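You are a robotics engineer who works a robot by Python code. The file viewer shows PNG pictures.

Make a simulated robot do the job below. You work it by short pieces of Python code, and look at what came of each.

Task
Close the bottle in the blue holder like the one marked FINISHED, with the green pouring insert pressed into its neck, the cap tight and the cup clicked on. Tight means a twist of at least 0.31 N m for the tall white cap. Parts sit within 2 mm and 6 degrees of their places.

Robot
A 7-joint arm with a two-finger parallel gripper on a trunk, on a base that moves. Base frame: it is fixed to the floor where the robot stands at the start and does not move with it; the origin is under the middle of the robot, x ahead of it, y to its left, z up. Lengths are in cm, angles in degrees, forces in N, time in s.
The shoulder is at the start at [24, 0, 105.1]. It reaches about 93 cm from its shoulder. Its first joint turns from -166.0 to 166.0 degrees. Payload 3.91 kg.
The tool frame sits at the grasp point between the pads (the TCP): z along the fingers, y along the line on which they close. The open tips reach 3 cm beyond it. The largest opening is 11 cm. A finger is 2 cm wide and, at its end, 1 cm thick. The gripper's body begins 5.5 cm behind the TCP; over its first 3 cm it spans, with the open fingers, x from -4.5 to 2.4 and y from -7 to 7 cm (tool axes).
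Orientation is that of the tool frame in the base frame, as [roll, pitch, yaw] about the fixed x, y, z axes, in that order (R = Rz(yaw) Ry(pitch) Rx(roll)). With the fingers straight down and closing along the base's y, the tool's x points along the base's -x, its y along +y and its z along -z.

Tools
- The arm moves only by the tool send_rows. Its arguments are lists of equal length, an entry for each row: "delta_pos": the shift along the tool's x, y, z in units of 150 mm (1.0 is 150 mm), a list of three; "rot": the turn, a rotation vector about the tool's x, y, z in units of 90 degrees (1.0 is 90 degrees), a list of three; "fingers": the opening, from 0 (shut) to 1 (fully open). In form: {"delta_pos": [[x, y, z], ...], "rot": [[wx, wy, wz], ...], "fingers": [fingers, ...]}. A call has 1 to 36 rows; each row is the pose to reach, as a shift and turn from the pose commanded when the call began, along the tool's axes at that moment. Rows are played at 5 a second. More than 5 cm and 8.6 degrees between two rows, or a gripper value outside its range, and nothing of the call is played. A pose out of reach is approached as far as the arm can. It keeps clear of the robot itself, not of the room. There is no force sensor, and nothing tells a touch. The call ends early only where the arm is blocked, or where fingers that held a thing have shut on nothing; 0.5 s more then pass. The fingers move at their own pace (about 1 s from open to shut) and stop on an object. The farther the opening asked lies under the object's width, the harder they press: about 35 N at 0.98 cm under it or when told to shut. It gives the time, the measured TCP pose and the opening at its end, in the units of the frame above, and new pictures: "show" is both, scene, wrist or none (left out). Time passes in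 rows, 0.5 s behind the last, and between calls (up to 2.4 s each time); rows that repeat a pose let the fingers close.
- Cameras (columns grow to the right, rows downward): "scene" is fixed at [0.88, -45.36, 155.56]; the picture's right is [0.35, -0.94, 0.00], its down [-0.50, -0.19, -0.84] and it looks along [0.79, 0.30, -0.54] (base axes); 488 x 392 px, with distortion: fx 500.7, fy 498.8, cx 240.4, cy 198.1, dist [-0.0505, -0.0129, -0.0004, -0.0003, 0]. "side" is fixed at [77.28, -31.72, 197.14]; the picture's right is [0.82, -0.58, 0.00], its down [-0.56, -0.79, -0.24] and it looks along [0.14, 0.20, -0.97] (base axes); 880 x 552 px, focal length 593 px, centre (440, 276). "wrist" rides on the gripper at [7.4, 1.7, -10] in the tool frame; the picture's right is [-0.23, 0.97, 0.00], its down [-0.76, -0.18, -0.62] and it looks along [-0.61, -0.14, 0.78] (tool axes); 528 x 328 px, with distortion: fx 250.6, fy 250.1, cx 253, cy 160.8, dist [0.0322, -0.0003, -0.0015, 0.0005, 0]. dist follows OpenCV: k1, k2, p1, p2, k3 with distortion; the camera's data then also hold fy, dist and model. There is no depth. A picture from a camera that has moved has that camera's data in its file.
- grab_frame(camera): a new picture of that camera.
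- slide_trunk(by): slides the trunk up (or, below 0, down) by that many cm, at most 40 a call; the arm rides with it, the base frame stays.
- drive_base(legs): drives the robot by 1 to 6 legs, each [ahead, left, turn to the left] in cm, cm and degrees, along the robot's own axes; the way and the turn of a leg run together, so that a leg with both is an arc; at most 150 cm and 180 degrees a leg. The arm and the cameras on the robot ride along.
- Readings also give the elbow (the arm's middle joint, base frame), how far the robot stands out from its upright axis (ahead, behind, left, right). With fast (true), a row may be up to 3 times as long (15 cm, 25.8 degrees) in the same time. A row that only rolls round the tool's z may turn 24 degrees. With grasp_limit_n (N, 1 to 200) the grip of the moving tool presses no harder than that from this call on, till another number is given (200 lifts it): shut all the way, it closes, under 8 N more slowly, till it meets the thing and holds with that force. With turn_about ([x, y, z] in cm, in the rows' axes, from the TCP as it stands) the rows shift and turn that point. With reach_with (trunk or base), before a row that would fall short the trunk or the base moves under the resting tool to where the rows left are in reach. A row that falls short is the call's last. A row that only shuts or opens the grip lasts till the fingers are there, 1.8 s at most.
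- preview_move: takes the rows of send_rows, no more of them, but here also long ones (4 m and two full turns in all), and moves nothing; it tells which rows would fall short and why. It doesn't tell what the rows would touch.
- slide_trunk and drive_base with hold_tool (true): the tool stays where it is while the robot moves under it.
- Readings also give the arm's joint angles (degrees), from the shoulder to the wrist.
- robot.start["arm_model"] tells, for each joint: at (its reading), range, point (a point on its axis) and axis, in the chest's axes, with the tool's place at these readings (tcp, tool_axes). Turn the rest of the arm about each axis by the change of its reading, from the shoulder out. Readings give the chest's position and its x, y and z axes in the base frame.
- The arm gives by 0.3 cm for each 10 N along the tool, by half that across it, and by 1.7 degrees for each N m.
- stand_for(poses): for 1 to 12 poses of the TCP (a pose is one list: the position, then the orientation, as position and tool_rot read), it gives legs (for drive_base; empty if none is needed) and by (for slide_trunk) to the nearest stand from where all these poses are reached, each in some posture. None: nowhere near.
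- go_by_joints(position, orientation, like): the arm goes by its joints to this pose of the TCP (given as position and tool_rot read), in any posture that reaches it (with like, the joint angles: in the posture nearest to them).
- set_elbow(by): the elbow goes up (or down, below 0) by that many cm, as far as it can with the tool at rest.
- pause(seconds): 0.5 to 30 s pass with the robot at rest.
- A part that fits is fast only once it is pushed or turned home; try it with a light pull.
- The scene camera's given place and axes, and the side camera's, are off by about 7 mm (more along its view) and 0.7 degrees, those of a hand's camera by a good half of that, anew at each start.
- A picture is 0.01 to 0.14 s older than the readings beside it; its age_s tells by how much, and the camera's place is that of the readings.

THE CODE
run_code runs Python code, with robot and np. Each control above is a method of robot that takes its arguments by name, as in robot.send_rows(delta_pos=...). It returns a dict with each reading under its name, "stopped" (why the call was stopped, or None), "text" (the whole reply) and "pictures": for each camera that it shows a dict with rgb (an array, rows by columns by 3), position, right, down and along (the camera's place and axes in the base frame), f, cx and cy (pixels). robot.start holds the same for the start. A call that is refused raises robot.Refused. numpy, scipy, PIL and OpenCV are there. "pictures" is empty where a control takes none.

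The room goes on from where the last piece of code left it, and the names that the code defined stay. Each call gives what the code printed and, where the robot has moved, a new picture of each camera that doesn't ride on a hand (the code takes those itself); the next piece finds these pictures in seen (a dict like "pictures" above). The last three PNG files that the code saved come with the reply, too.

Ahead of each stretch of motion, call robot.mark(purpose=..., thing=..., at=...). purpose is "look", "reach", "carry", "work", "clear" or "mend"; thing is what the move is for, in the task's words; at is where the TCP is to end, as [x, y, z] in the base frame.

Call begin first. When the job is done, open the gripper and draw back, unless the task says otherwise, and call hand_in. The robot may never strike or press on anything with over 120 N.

Request:
begin()

```text
The code runs in /workdir/runs/start0.
t: 0.0
position: [34.26, 33.64, 110.69]
tool_rot: [-179.9, 0.1, -180.0]
gripper_width: 11.01
joint angles: [-8.6, 109.2, -58.4, 116.6, -57.3, 107.1, -44.2]
elbow: [56.46, 7.47, 118.24]
trunk travel left (down, up): [-56.6, 11.6]
robot x, y, heading: [-0.07, -0.2, -0.1]
stands out: [63.9, 34.0, 40.7, 34.0]
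chest position: [13.94, -0.03, 104.98]
chest axes: [[1.0, 0.0, 0.0], [0.0, 1.0, 0.0], [0.0, 0.0, 1.0]]
at 0 s; pictures: scene, side
```

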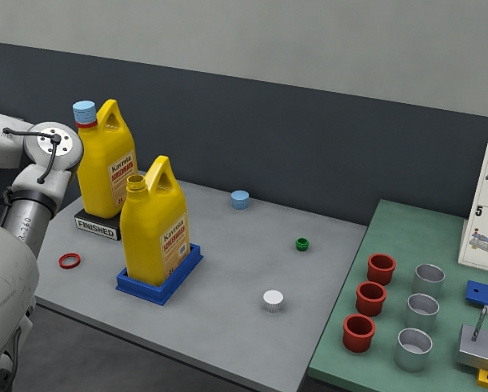

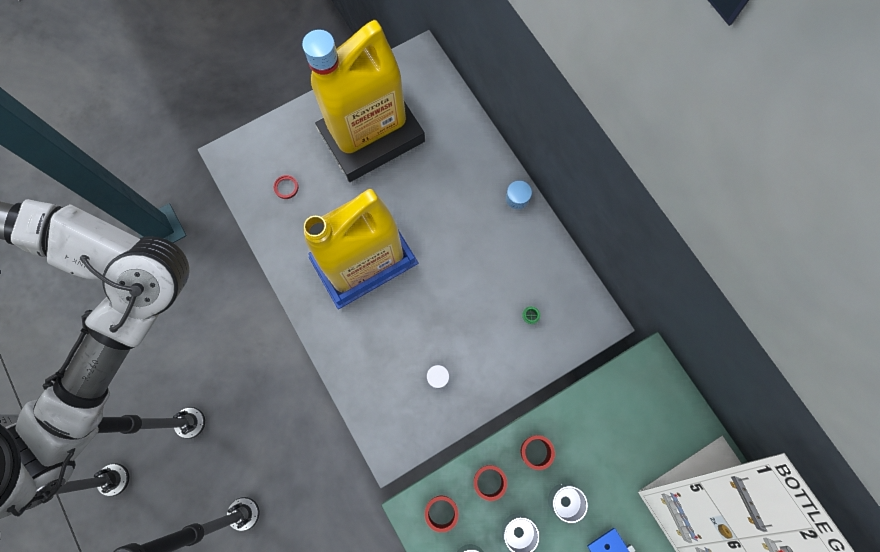

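```python
import cv2, os
from PIL import Image
print(robot.start.keys())
print(robot.start['arm_model'])
P0=robot.start['pictures']
for k,v in P0.items():
    print(k,{a:(b if a!='rgb' else b.shape) for a,b in v.items()})
def crop(pic,box,s,name):
    rgb=pic['rgb'] if isinstance(pic,dict) else pic
    im=Image.fromarray(np.asarray(rgb).astype(np.uint8)).crop(box)
    im=im.resize((int(im.width*s),int(im.height*s)),Image.BICUBIC); im.save(name)
crop(P0['scene'],(40,80,340,330),4,'a.png')
crop(P0['side'],(260,10,560,400),3,'b.png')
w=robot.grab_frame(camera='wrist')
print(w['text'])
crop(w['pictures']['wrist'],(0,0,528,328),2,'c.png')
```

```text
dict_keys(['stopped', 'text', 't', 'position', 'tool_rot', 'gripper_width', 'joint angles', 'elbow', 'trunk travel left (down, up)', 'robot x, y, heading', 'stands out', 'chest position', 'chest axes', 'pictures', 'arm_model'])
{'at': [-8.63, 109.25, -58.45, 116.63, -57.32, 107.07, -44.22], 'range': [[-164.0, 164.0], [-66.0, 124.0], [-147.0, 147.0], [2.0, 147.0], [-164.0, 164.0], [-115.0, 115.0], [-172.0, 172.0]], 'point': [[10.0, 0.0, 10.0], [10.0, 0.0, 0.0], [20.08, 1.53, 3.56], [42.55, 7.98, 13.61], [37.13, 17.4, 18.82], [20.36, 33.71, 26.01], [20.36, 33.71, 19.01]], 'axis': [[0.0, 0.0, -1.0], [0.15, -0.9887, 0.0], [0.9334, 0.1416, 0.3297], [-0.1993, -0.5595, 0.8045], [-0.6852, 0.6665, 0.2938], [-0.6973, -0.7168, -0.0001], [-0.0001, 0.0002, -1.0]], 'slides': [False, False, False, False, False, False, False], 'tcp': [20.35, 33.72, 5.51], 'tool_axes': [[-1.0, -0.0002, 0.0001], [-0.0002, 1.0, 0.0002], [-0.0001, 0.0002, -1.0]]}
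scene {'position': array([  0.88, -45.36, 155.56]), 'right': array([ 0.3506, -0.9365,  0.    ]), 'down': array([-0.5024, -0.1881, -0.8439]), 'along': array([ 0.7904,  0.2959, -0.5364]), 'f': 500.7, 'cx': 240.4, 'cy': 198.1, 'fy': 498.8, 'dist': array([-0.0505, -0.0129, -0.0004, -0.0003,  0.    ]), 'model': 'radial', 'age_s': 0.114, 'rgb': (392, 488, 3)}
wrist {'position': array([ 26.97,  35.47, 120.57]), 'right': array([2.280e-01, 9.737e-01, 7.000e-04]), 'down': array([ 0.7624, -0.179 ,  0.6218]), 'along': array([ 0.6055, -0.1413, -0.7832]), 'f': 250.6, 'cx': 253.0, 'cy': 160.8, 'fy': 250.1, 'dist': array([ 0.0322, -0.0003, -0.0015,  0.0005,  0.    ]), 'model': 'radial', 'age_s': 0.026, 'rgb': (328, 528, 3)}
side {'position': array([ 77.28, -31.72, 197.14]), 'right': array([ 0.8165, -0.5773,  0.    ]), 'down': array([-0.5598, -0.7918, -0.2444]), 'along': array([ 0.1411,  0.1996, -0.9697]), 'f': 592.7, 'cx': 440.0, 'cy': 276.0, 'age_s': 0.096, 'rgb': (552, 880, 3)}
taken
at 0 s; pictures: a.png, b.png, c.png
```

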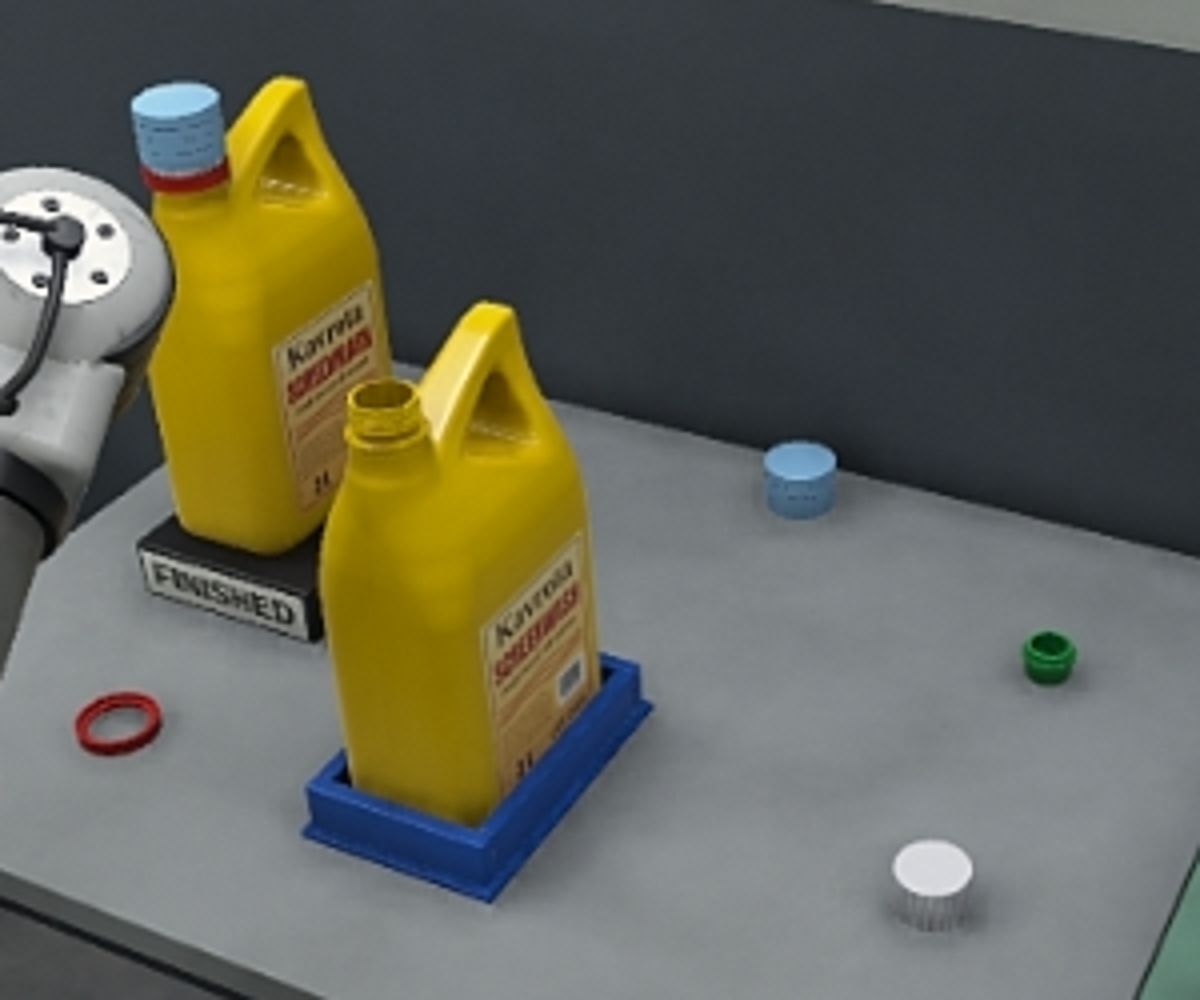

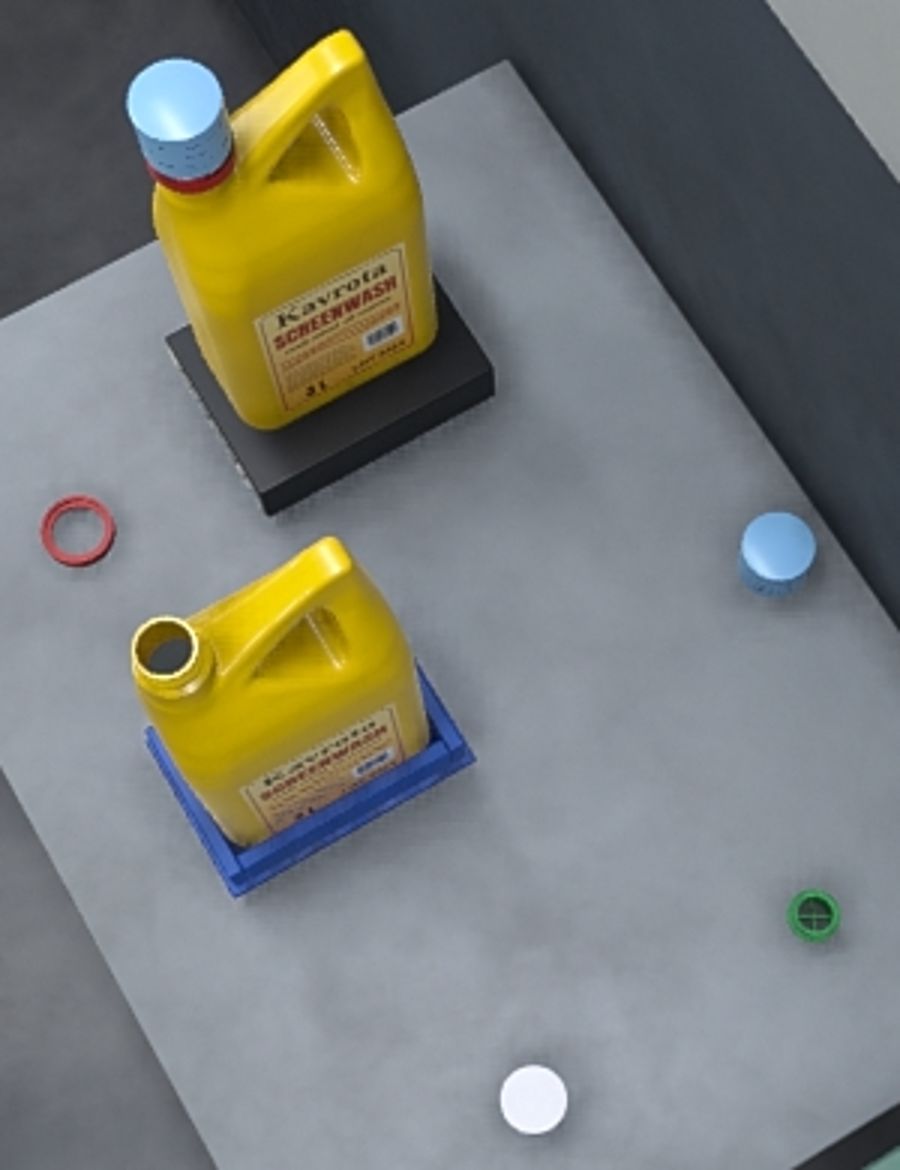

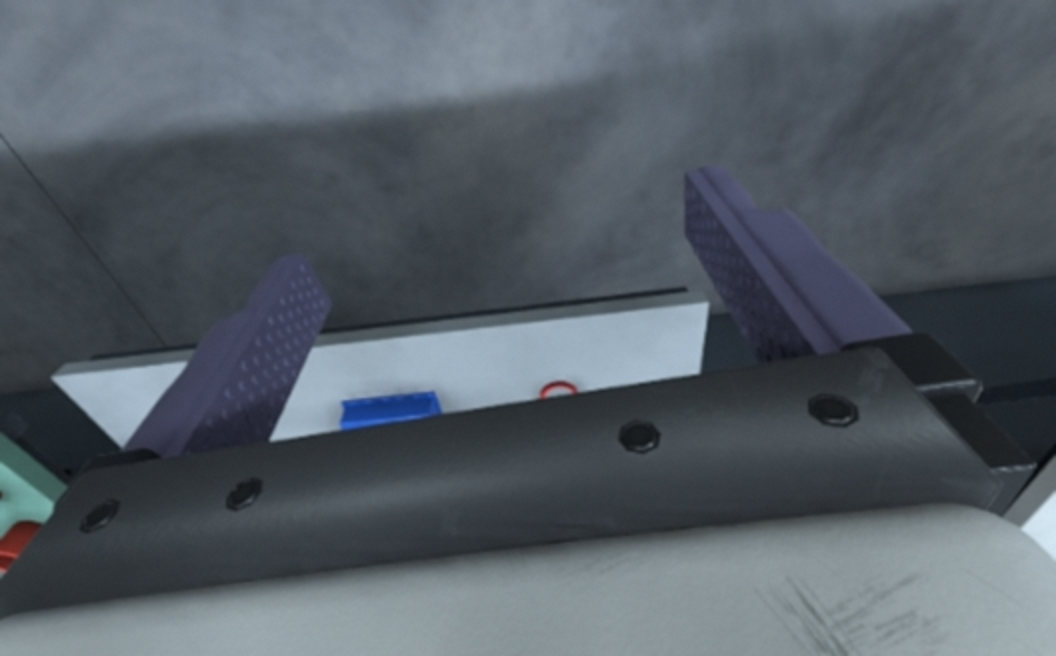

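```python
from scipy.spatial.transform import Rotation as Rot
from scipy.optimize import least_squares
def camK(c):
    return np.array([[c['f'],0,c['cx']],[0,c.get('fy',c['f']),c['cy']],[0,0,1.]]), np.array(c.get('dist',np.zeros(5)),float)
def camR(c):
    R=np.array([c['right'],c['down'],c['along']],float)
    U,S,Vt=np.linalg.svd(R); return U@Vt
def proj(c,X):
    X=np.atleast_2d(np.array(X,float)); K,d=camK(c)
    Y=(X-np.array(c['position']))@camR(c).T
    x=Y[:,0]/Y[:,2]; y=Y[:,1]/Y[:,2]; r2=x*x+y*y
    g=1+d[0]*r2+d[1]*r2*r2+d[4]*r2**3
    xd=x*g+2*d[2]*x*y+d[3]*(r2+2*x*x); yd=y*g+d[2]*(r2+2*y*y)+2*d[3]*x*y
    return np.stack([K[0,0]*xd+K[0,2],K[1,1]*yd+K[1,2]],1)
def ray(c,uv):
    K,d=camK(c)
    n=cv2.undistortPoints(np.array([[uv]],float),K,d)[0,0]
    v=camR(c).T@np.array([n[0],n[1],1]); return np.array(c['position'],float),v/np.linalg.norm(v)
def onz(c,uv,z):
    o,v=ray(c,uv); return o+v*(z-o[2])/v[2]
def tri(*obs):
    A=np.zeros((3,3));b=np.zeros(3);L=[]
    for c,uv in obs:
        o,v=ray(c,uv);M=np.eye(3)-np.outer(v,v);A+=M;b+=M@o;L.append((o,M))
    X=np.linalg.solve(A,b); return X.round(2),[round(float(np.linalg.norm(M@(X-o))),2) for o,M in L]
def avg(cam,n=8):
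    L=[robot.grab_frame(camera=cam)['pictures'][cam] for i in range(n)]
    c=dict(L[-1]); c['rgb']=np.mean([l['rgb'].astype(float) for l in L],0); return c
sc0=avg('scene');sd0=avg('side')
print(np.abs(sc0['rgb']-P0['scene']['rgb']).mean())
from PIL import ImageDraw
def zoom(pic,cx,cy,h=25,s=10,pts=None,gain=1.0,grid=True):
    rgb=np.clip(np.asarray(pic['rgb']).astype(float)*gain,0,255).astype(np.uint8)
    x0=int(round(cx-h));y0=int(round(cy-h))
    im=Image.fromarray(rgb).crop((x0,y0,x0+2*h,y0+2*h)).resize((2*h*s,2*h*s),Image.BICUBIC)
    d=ImageDraw.Draw(im)
    step=10 if h<=50 else 20
    if grid:
      for x in range(x0,x0+2*h):
        if x%step==0: X=(x-x0+.5)*s; d.line([(X,0),(X,8)],fill=(255,255,0)); d.text((X+2,8),str(x),fill=(255,255,0))
      for y in range(y0,y0+2*h):
        if y%step==0: Y=(y-y0+.5)*s; d.line([(0,Y),(8,Y)],fill=(255,255,0)); d.text((10,Y-5),str(y),fill=(255,255,0))
    if pts is not None:
        for u,v in pts:
            X=(u-x0+.5)*s;Y=(v-y0+.5)*s; d.ellipse([X-1,Y-1,X+1,Y+1],fill=(255,0,255))
    return im
def sheet(ims,name,cols=3):
    w=max(i.width for i in ims);h=max(i.height for i in ims);rows=(len(ims)+cols-1)//cols
    S=Image.new('RGB',(w*cols,h*rows))
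    for k,i in enumerate(ims): S.paste(i,((k%cols)*w,(k//cols)*h))
    S.save(name)
sheet([zoom(sc0,*p,h=22) for p in [(85,115),(136,187),(70,261),(240,200),(302,244),(273,301)]],'a.png')
sheet([zoom(sd0,*p,h=26,s=9) for p in [(320,52),(316,228),(286,187),(519,194),(531,315),(438,377)]],'b.png')
```

```text
0.6433354591836735
at 0 s; pictures: a.png, b.png
```

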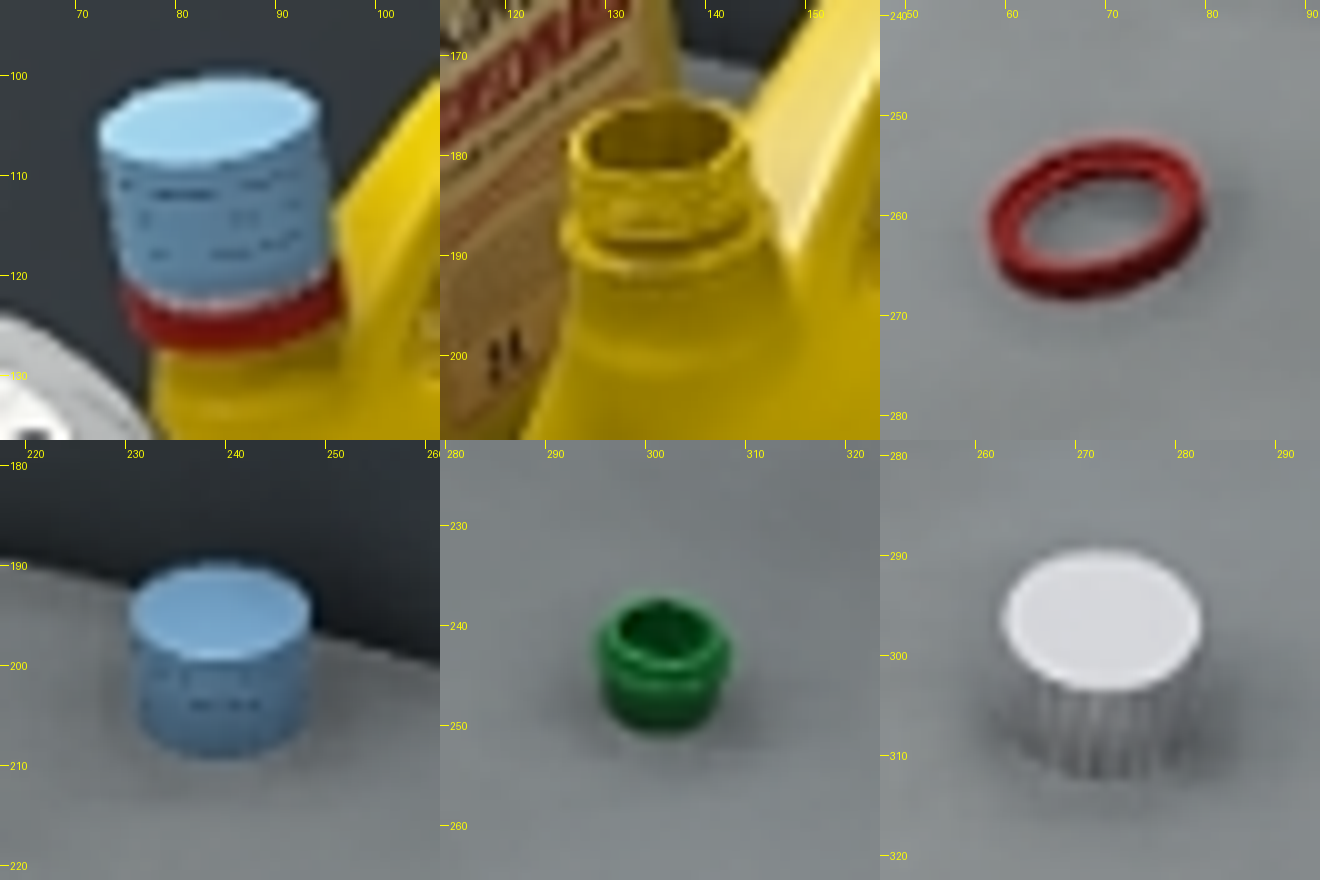

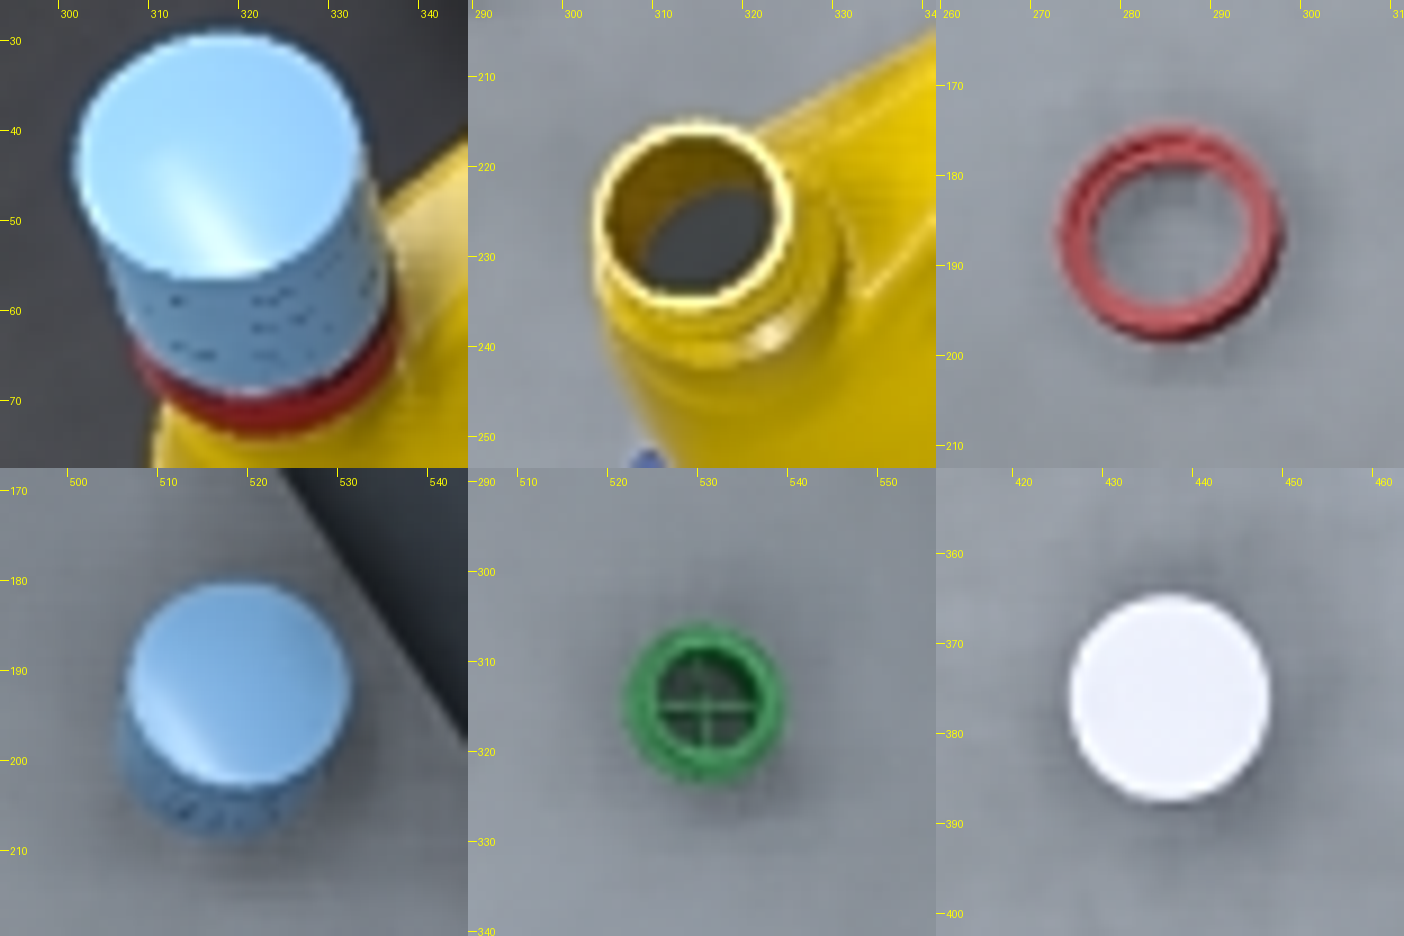

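```python
F={'fin_top':((83.4,104.4),(317.8,42.9)),
'neck':((135.3,178.2),(314.5,225.4)),
'ring':((68.9,259.4),(285.0,186.0)),
'cup':((239.5,194.6),(519.1,191.5)),
'ins':((301.8,240.5),(531.2,314.0)),
'cap':((272.7,296.4),(437.5,376.0)),
}
for k,(a,b) in F.items():
    X,e=tri((sc0,a),(sd0,b)); print(k,X,e,'cm/px',np.round((X-sc0['position'])@sc0['along']/sc0['f'],4),np.round((X-sd0['position'])@sd0['along']/sd0['f'],4))
w0=avg('wrist')
sheet([zoom(sc0,*p,h=22) for p in [(120,284),(162,298),(200,251),(366,226),(120,233),(163,160)]],'a.png')
sheet([zoom(sd0,*p,h=22) for p in [(310,256),(339,302),(414,261),(633,331),(349,178),(371,195)]],'b.png')
sheet([zoom(w0,*p,h=30,s=7) for p in [(195,204),(279,196),(30,187),(352,150)]]+[zoom(sd0,*p,h=21) for p in [(198,149),(381,487)]],'c.png')
```

```text
fin_top [ 96.73  32.07 108.89] [0.13, 0.13] cm/px 0.2471 0.1705
neck [ 78.81   7.37 102.36] [0.19, 0.19] cm/px 0.2112 0.1686
ring [78.9  30.99 73.22] [0.14, 0.14] cm/px 0.2565 0.2242
cup [119.98  -0.85  75.92] [0.35, 0.35] cm/px 0.2996 0.2189
ins [105.85 -23.88  74.86] [0.4, 0.4] cm/px 0.2649 0.2095
cap [ 82.41 -23.11  75.3 ] [0.37, 0.37] cm/px 0.2278 0.2035
at 0 s; pictures: a.png, b.png, c.png
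```

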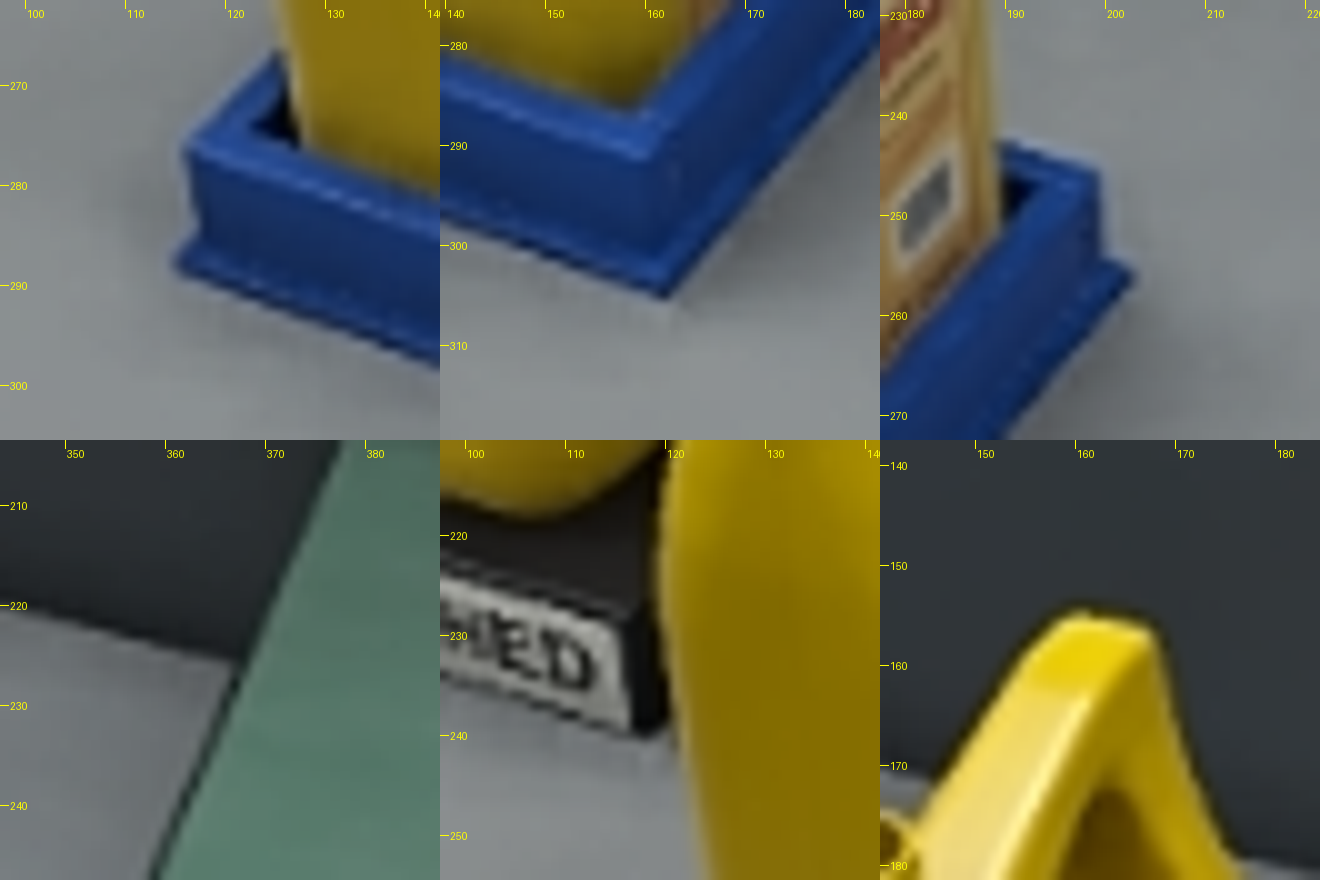

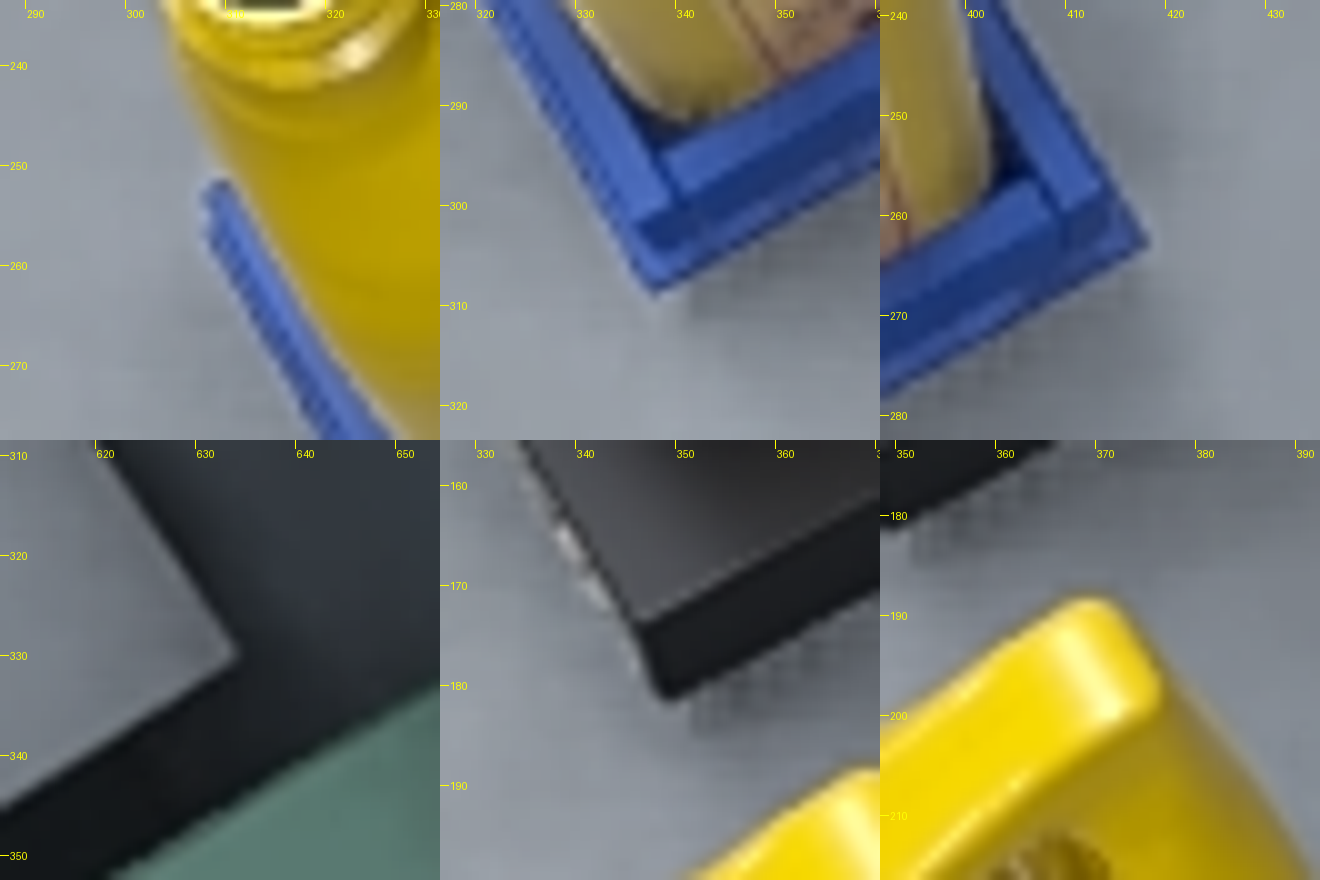

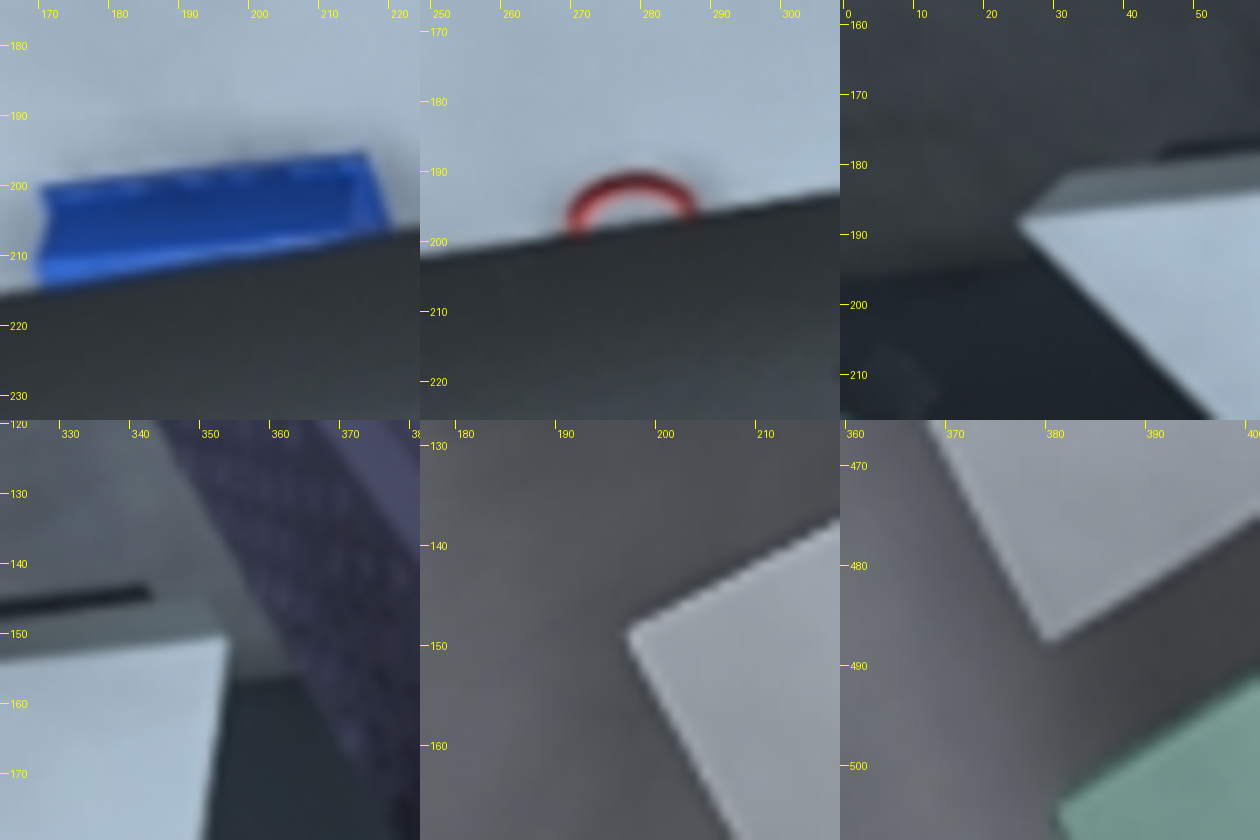

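```python
print('holder FR',tri((sc0,(162,305.2)),(sd0,(337,309.2)),(w0,(170.2,200))),tri((sc0,(162,305.2)),(sd0,(337,309.2))))
print('holder BR',tri((sc0,(203.2,256.3)),(sd0,(418.3,263))))
print('holder FL',tri((sc0,(114.7,288.5)),(w0,(217,195.2))))
print('plinth',tri((sc0,(118.3,240.5)),(sd0,(349,182))),tri((sc0,(116.6,228)),(sd0,(346.3,174.3))))
print('table BR',tri((sc0,(367.4,225.8)),(sd0,(634.7,330.1))))
print('table FL',tri((w0,(354.3,150.3)),(sd0,(197,148.5))))
print('table FR',tri((w0,(24.5,188)),(sd0,(380.2,488))))
print('handle',tri((sc0,(163.5,156.5)),(sd0,(371.5,194))))
for uv in [(197,148.5),(380.2,488),(634.7,330.1),(429,30)]: print(onz(sd0,uv,72.3))
poses=[[79,31,75,180,0,180],[79,7.4,104,180,0,180],[79,7.4,116,180,0,180],[120,-1,76,180,0,180],[106,-24,76,180,0,180],[82.4,-23,76,180,0,180]]
print(robot.stand_for(poses=poses)['text'])
poses=[p[:5]+[0] for p in poses]
print(robot.stand_for(poses=poses)['text'])
```

```text
holder FR (array([73.11,  0.91, 72.34]), [0.39, 0.21, 0.34]) (array([73.15,  0.8 , 72.78]), [0.21, 0.21])
holder BR (array([93.17, -0.7 , 72.52]), [0.26, 0.26])
holder FL (array([73.95, 14.38, 72.56]), [0.25, 0.25])
plinth (array([91.21, 23.89, 72.5 ]), [0.2, 0.2]) (array([91.25, 23.84, 76.72]), [0.17, 0.17])
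table BR (array([122.21, -39.11,  72.52]), [0.44, 0.44])
table FL (array([67.24, 51.11, 71.73]), [0.1, 0.1])
table FR (array([ 60.3 , -34.83,  71.43]), [0.17, 0.17])
handle (array([ 89.82,   6.53, 102.3 ]), [0.16, 0.16])
[67.30834976 50.85155708 72.3       ]
[ 60.56688296 -34.71776712  72.3       ]
[122.36222488 -39.56529559  72.3       ]
[128.79627163  45.7681532   72.3       ]
legs: [[37.5, -7.5, 0.0]]
by: 0.0
legs: [[37.5, -7.5, 0.0]]
by: 0.0
at 0 s; pictures: scene, side
```

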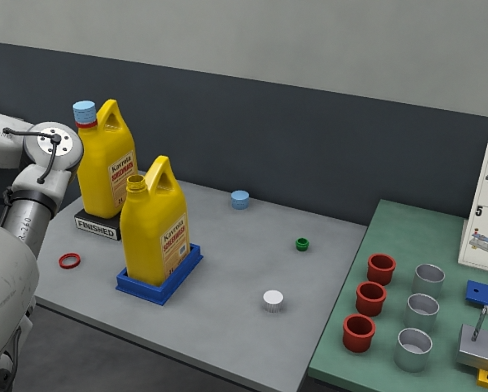

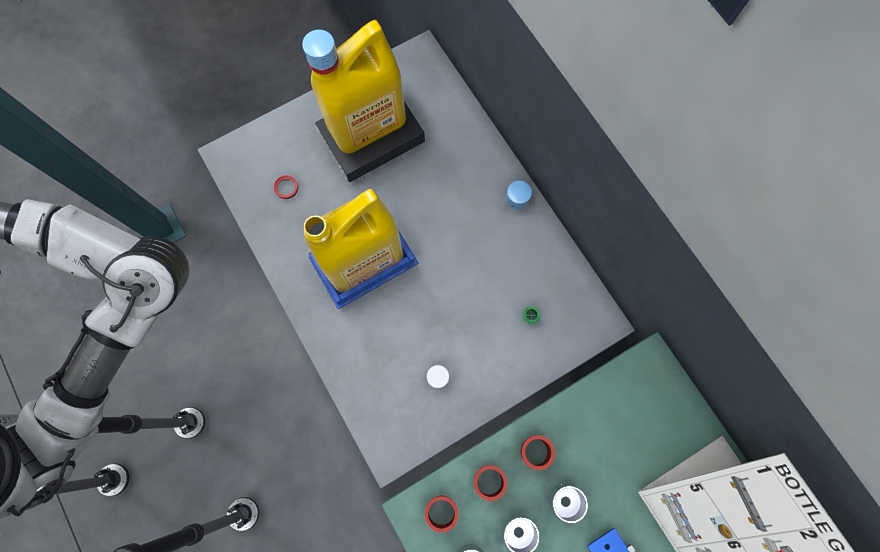

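```python
AM=robot.start['arm_model']
q0=np.array(AM['at']);QR=np.array(AM['range'])
def fk(q,chest=np.zeros(3)):
    R=np.eye(3);t=np.zeros(3);pts=[]
    for i in range(7):
        p=np.array(AM['point'][i]);a=np.array(AM['axis'][i]);a=a/np.linalg.norm(a)
        pts.append(R@p+t)
        Ri=Rot.from_rotvec(a*np.radians(q[i]-q0[i])).as_matrix()
        t=t+R@(p-Ri@p);R=R@Ri
    return R@np.array(AM['tcp'])+t+chest,R@np.array(AM['tool_axes']).T,np.array(pts)+chest
def Rdown(yaw): return Rot.from_euler('xyz',[180,0,yaw],degrees=True).as_matrix()
def ik(p,R,qi,chest,ez=None):
    def f(q):
        P,RR,pts=fk(q,chest)
        r=list(P-p)+list(np.degrees(Rot.from_matrix(RR.T@R).as_rotvec()))
        r+= [0.05*(pts[3][2]-ez)] if ez is not None else []
        return np.array(r+list(0.0005*(q-qi)))
    s=least_squares(f,np.clip(qi,QR[:,0]+1,QR[:,1]-1),bounds=(QR[:,0],QR[:,1]))
    return s.x,np.abs(s.fun[:6]).max()
np.set_printoptions(suppress=True,precision=2,linewidth=160)
chest=np.array([14+31,-12,115.])
q=q0.copy()
for n,p in [('pre',[79,31,95]),('ring',[79,31,75.7]),('neck hi',[79,7.4,112]),('neck',[79,7.4,104]),('ins',[106,-24,77]),('cap',[82.4,-23,76]),('cup',[120,-1,77])]:
    q,e=ik(np.array(p),Rdown(180),q,chest,ez=130)
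    print(n,q,round(e,2),fk(q,chest)[2][3])
print(robot.stand_for(poses=[[120,-1,77,180,0,180]])['text'])
print(onz(sd0,(381,504),72.5),onz(sd0,(175,225),0), tri((sc0,(308,367)),(sd0,(381,504))),tri((sc0,(380,199)),(sd0,(658,333))))
p0=np.array(robot.start['position']);R0=Rdown(180)
for tgt in [[89,11,67],[91,11,67]]:
    d=R0.T@(np.array(tgt)-p0)/15
    print(robot.preview_move(delta_pos=[d.tolist()],rot=[[0,0,0]],fingers=[1])['text'])
crop(np.clip(w0['rgb']*1.6,0,255),(0,60,200,300),4,'a.png')
crop(np.clip(sc0['rgb']*1.8,0,255),(200,300,420,392),5,'b.png')
crop(np.clip(sd0['rgb']*1.3,0,255),(0,330,440,552),3,'c.png')
```

```text
pre [ -13.12  116.64 -111.59  105.39  -67.46   64.14  -71.89] 0.0 [ 86.16  -1.37 129.98]
ring [ -34.79  110.79 -147.     97.67  -64.12   34.47  -72.71] 0.01 [ 82.41   9.38 125.01]
neck hi [ 35.53 112.36 -66.33 132.45 -57.89  90.98 -78.04] 0.0 [ 83.53 -28.4  130.01]
neck [ 35.21 113.63 -79.83 138.17 -66.73  79.   -77.18] 0.0 [ 83.74 -28.04 130.  ]
ins [  37.56  110.67 -147.     91.63  -57.04   37.4  -153.87] 0.01 [ 83.7  -31.65 124.94]
cap [  58.07  115.12 -147.    133.6  -113.68   32.58 -105.17] 0.01 [ 74.53 -39.72 127.6 ]
cup [   4.26   96.22 -147.     50.32  -41.33   55.06 -153.51] 0.04 [ 91.15 -12.77 115.96]
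legs: [[45.0, 0.0, 0.0]]
by: 0.0
[ 59.06 -37.29  72.5 ] [40.74 77.55  0.  ] (array([ 60.38, -36.46,  82.07]), [0.41, 0.41]) (array([122.01, -41.41,  82.27]), [0.6, 0.6])
every row is in reach
every row is in reach
at 0 s; pictures: scene, side, a.png, b.png, c.png
```

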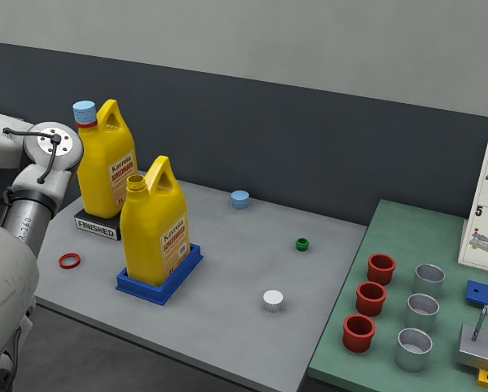

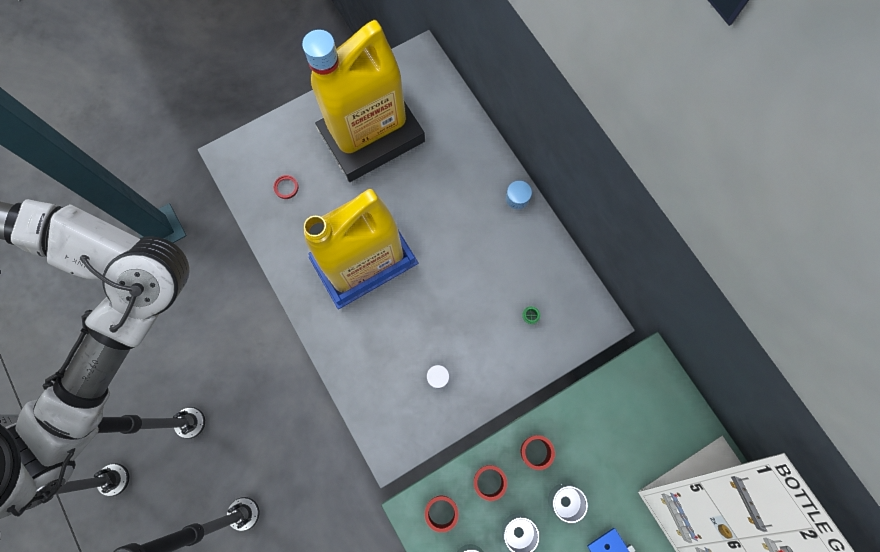

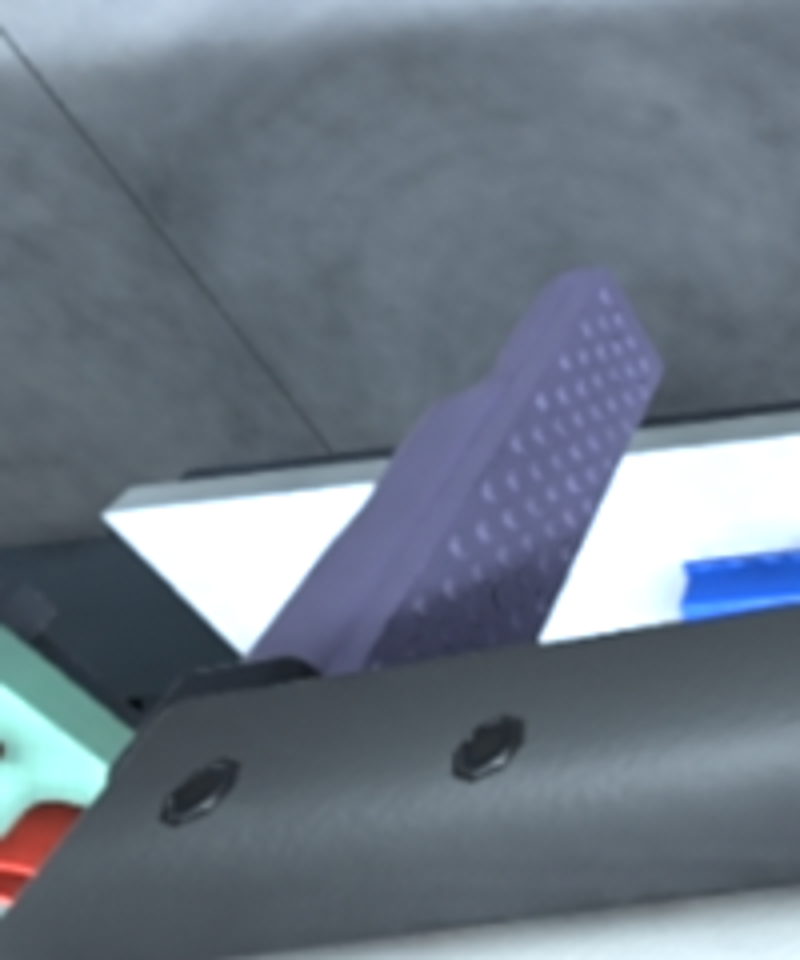

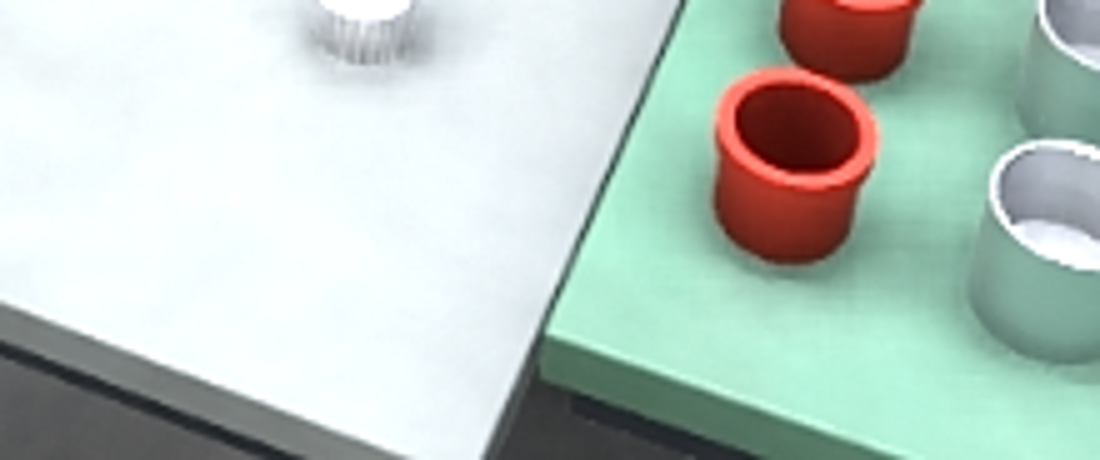

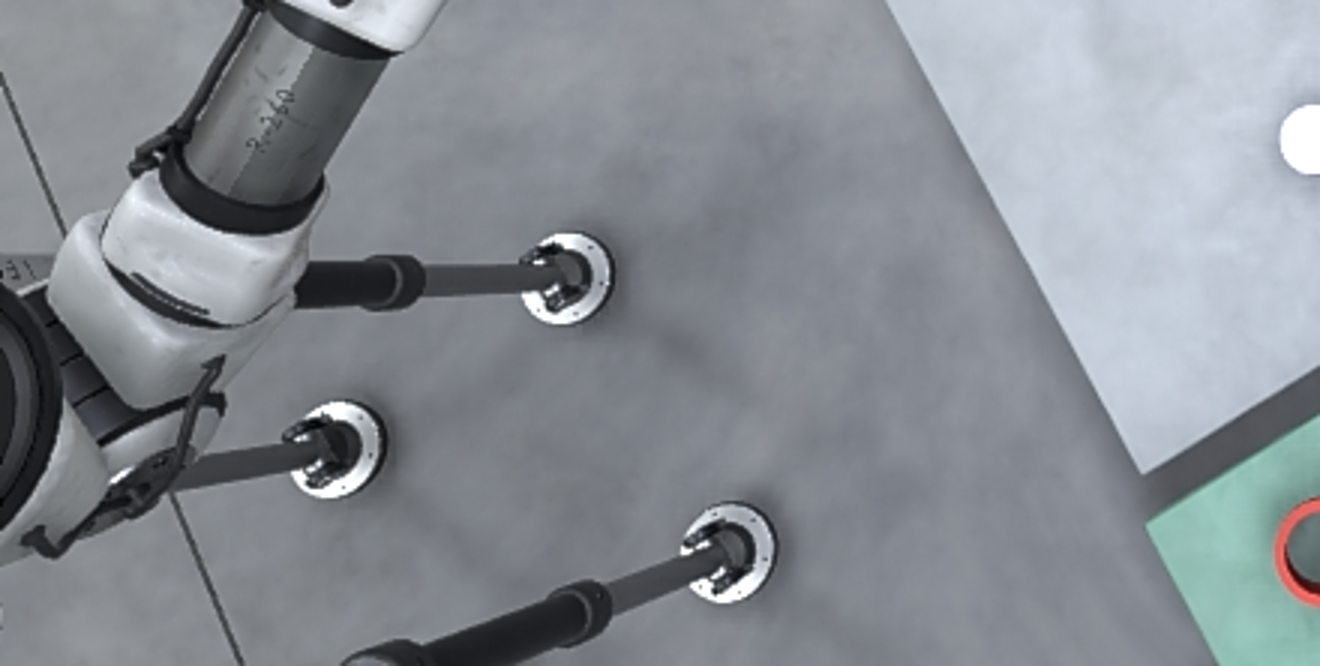

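```python
from scipy.interpolate import CubicSpline, PchipInterpolator
from scipy.spatial.transform import Slerp
S={'P':np.array([34.35,33.72,110.6]),'R':Rdown(180),'f':1.0}
LOG=[]
def rows_from(Ps,Rs):
    dp=[(S['R'].T@(np.array(p)-S['P'])/15).tolist() for p in Ps]
    rv=[(Rot.from_matrix(S['R'].T@R).as_rotvec()/(np.pi/2)).tolist() for R in Rs]
    return dp,rv
def plan(wps,R=None,f=None,v=4.0,w=7.5,nmin=2):
    pts=np.array([S['P']]+[np.array(p,float) for p in wps])
    R=S['R'] if R is None else R; f=S['f'] if f is None else f
    d=np.r_[0,np.cumsum(np.maximum(np.linalg.norm(np.diff(pts,axis=0),axis=1),1e-6))]
    sp=PchipInterpolator(d,pts); uu=np.linspace(0,d[-1],400); pp=sp(uu)
    L=np.r_[0,np.cumsum(np.linalg.norm(np.diff(pp,axis=0),axis=1)+1e-12)]
    rv=Rot.from_matrix(S['R'].T@R).as_rotvec(); ang=np.degrees(np.linalg.norm(rv))
    n=nmin
    while True:
        k=np.arange(n); vel=np.minimum(1,np.minimum((k+1)/3,(n-k)/3)); vel=vel/vel.sum()
        if vel.max()*L[-1]<=v and vel.max()*ang<=w: break
        n+=1
    s=np.cumsum(vel)
    Ps=[sp(np.interp(x*L[-1],L,uu)) for x in s]; Ps[-1]=pts[-1]
    Rs=[S['R']@Rot.from_rotvec(rv*x).as_matrix() for x in s]
    fs=[float(f)]*n
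    return Ps,Rs,fs
def report(r):
    print('t',r['t'],'stopped',r['stopped'],'| cmd',S['P'],'pos',r['position'],'rot',r['tool_rot'],'w',r['gripper_width'],'\n   q',r['joint angles'],'elbow',r['elbow'],'chest',r['chest position'])
def send(Ps,Rs,fs,**kw):
    dp,rv=rows_from(Ps,Rs)
    r=robot.send_rows(delta_pos=dp,rot=rv,fingers=fs,**kw)
    S['P']=np.array(Ps[-1],float);S['R']=Rs[-1];S['f']=fs[-1]
    LOG.append((S['P'].copy(),S['R'].copy(),r)); report(r)
    if r['stopped']: print(r['text'])
    return r
def move(wps,R=None,f=None,v=4.0,w=7.5,nmin=2,**kw):
    return send(*plan(wps,R,f,v,w,nmin),**kw)
def prev(wps,R=None,v=4.0):
    Ps,Rs,fs=plan(wps,R,v=v);dp,rv=rows_from(Ps,Rs)
    t=robot.preview_move(delta_pos=dp,rot=rv,fingers=fs)['text'];print(len(Ps),t);return t
W={}
def shot(name,n=4):
    c=avg('wrist',n);c['cmdP']=S['P'].copy();c['cmdR']=S['R'].copy();c['read']=LOG[-1][2] if LOG else robot.start;W[name]=c
    print(name,'cam in cmd tool',S['R'].T@(c['position']-S['P']),'rot',np.degrees(Rot.from_matrix((camR(w0)@Rdown(180)).T@(camR(c)@S['R'])).as_rotvec()))
    return c
shot('start')
if 'every row' in prev([[60,32.3,104],[75,31.2,94]]):
    robot.mark(purpose='reach',thing='red ring',at=[78.9,31,75.8])
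    r=move([[60,32.3,104],[75,31.2,94]])
    c=shot('r1');crop(c,(0,0,528,328),2,'a.png')
```

```text
start cam in cmd tool [ 7.38  1.75 -9.97] rot [0. 0. 0.]
14 every row is in reach
t 3.3 stopped None | cmd [75.  31.2 94. ] pos [75.05, 31.07, 93.82] rot [-179.9, 0.0, -180.0] w 11.01 
   q [8.1, 98.8, -86.9, 78.1, -81.9, 94.8, -109.5] elbow [59.8, -1.48, 110.77] chest [14.02, 0.01, 105.04]
r1 cam in cmd tool [ 7.44  1.65 -9.77] rot [-0.09 -0.02  0.04]
at 3 s; pictures: scene, side, a.png
```

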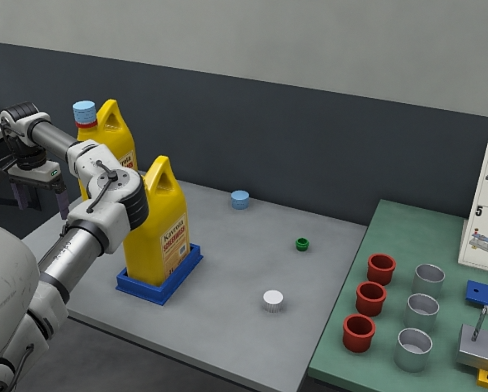

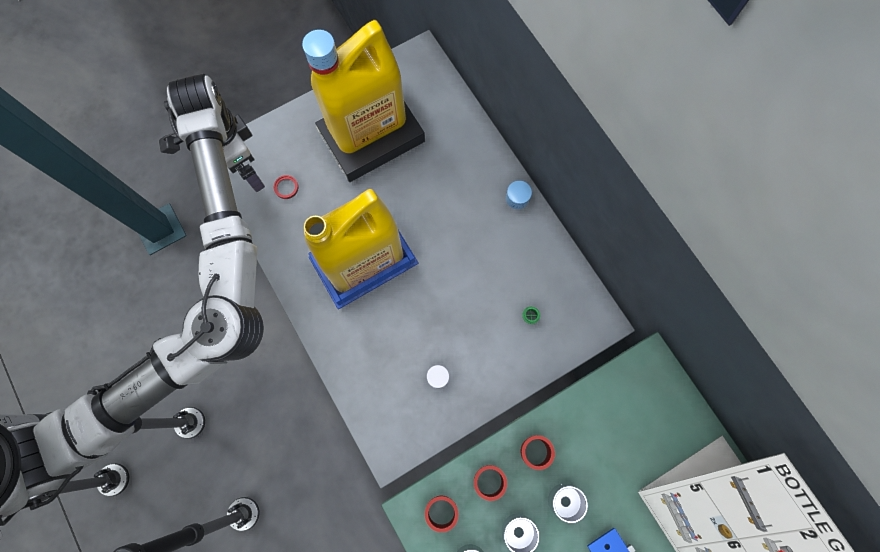

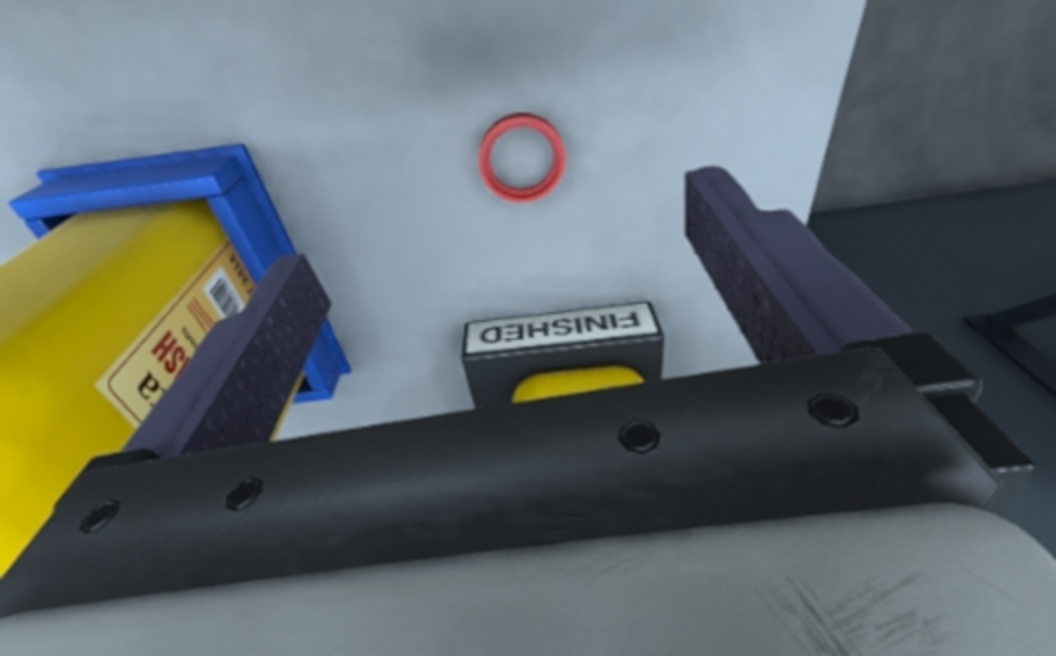

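```python
print(onz(W['r1'],(260.8,79),73.2), tri((W['r1'],(260.8,79)),(sd0,(285,186)),(sc0,(68.9,259.4))))
print('plinth',tri((W['r1'],(231,177.5)),(sc0,(116.6,228)),(sd0,(346.3,174.3))))
print('holder FL',tri((W['r1'],(122,72)),(w0,(217,195.2))),'FR',tri((W['r1'],(18,85.5)),(w0,(170.2,200))))
r=move([[78.6,31.1,81]],f=0.75)
c=shot('r2');crop(c,(0,0,528,328),2,'a.png')
```

```text
[78.86 31.17 73.2 ] (array([78.93, 31.1 , 73.09]), [0.07, 0.18, 0.13])
plinth (array([91.27, 23.97, 76.46]), [0.2, 0.25, 0.18])
holder FL (array([74.73, 13.95, 71.37]), [0.03, 0.03]) FR (array([73.38,  0.42, 71.67]), [0.12, 0.12])
t 4.9 stopped None | cmd [78.6 31.1 81. ] pos [78.74, 31.09, 80.96] rot [-179.9, -0.2, -179.9] w 8.28 
   q [5.1, 89.2, -94.5, 69.6, -89.0, 85.6, -115.6] elbow [60.28, 0.15, 104.44] chest [14.03, 0.01, 105.04]
r2 cam in cmd tool [  7.19   1.88 -10.14] rot [-0.11 -0.09  0.19]
at 5 s; pictures: scene, side, a.png
```

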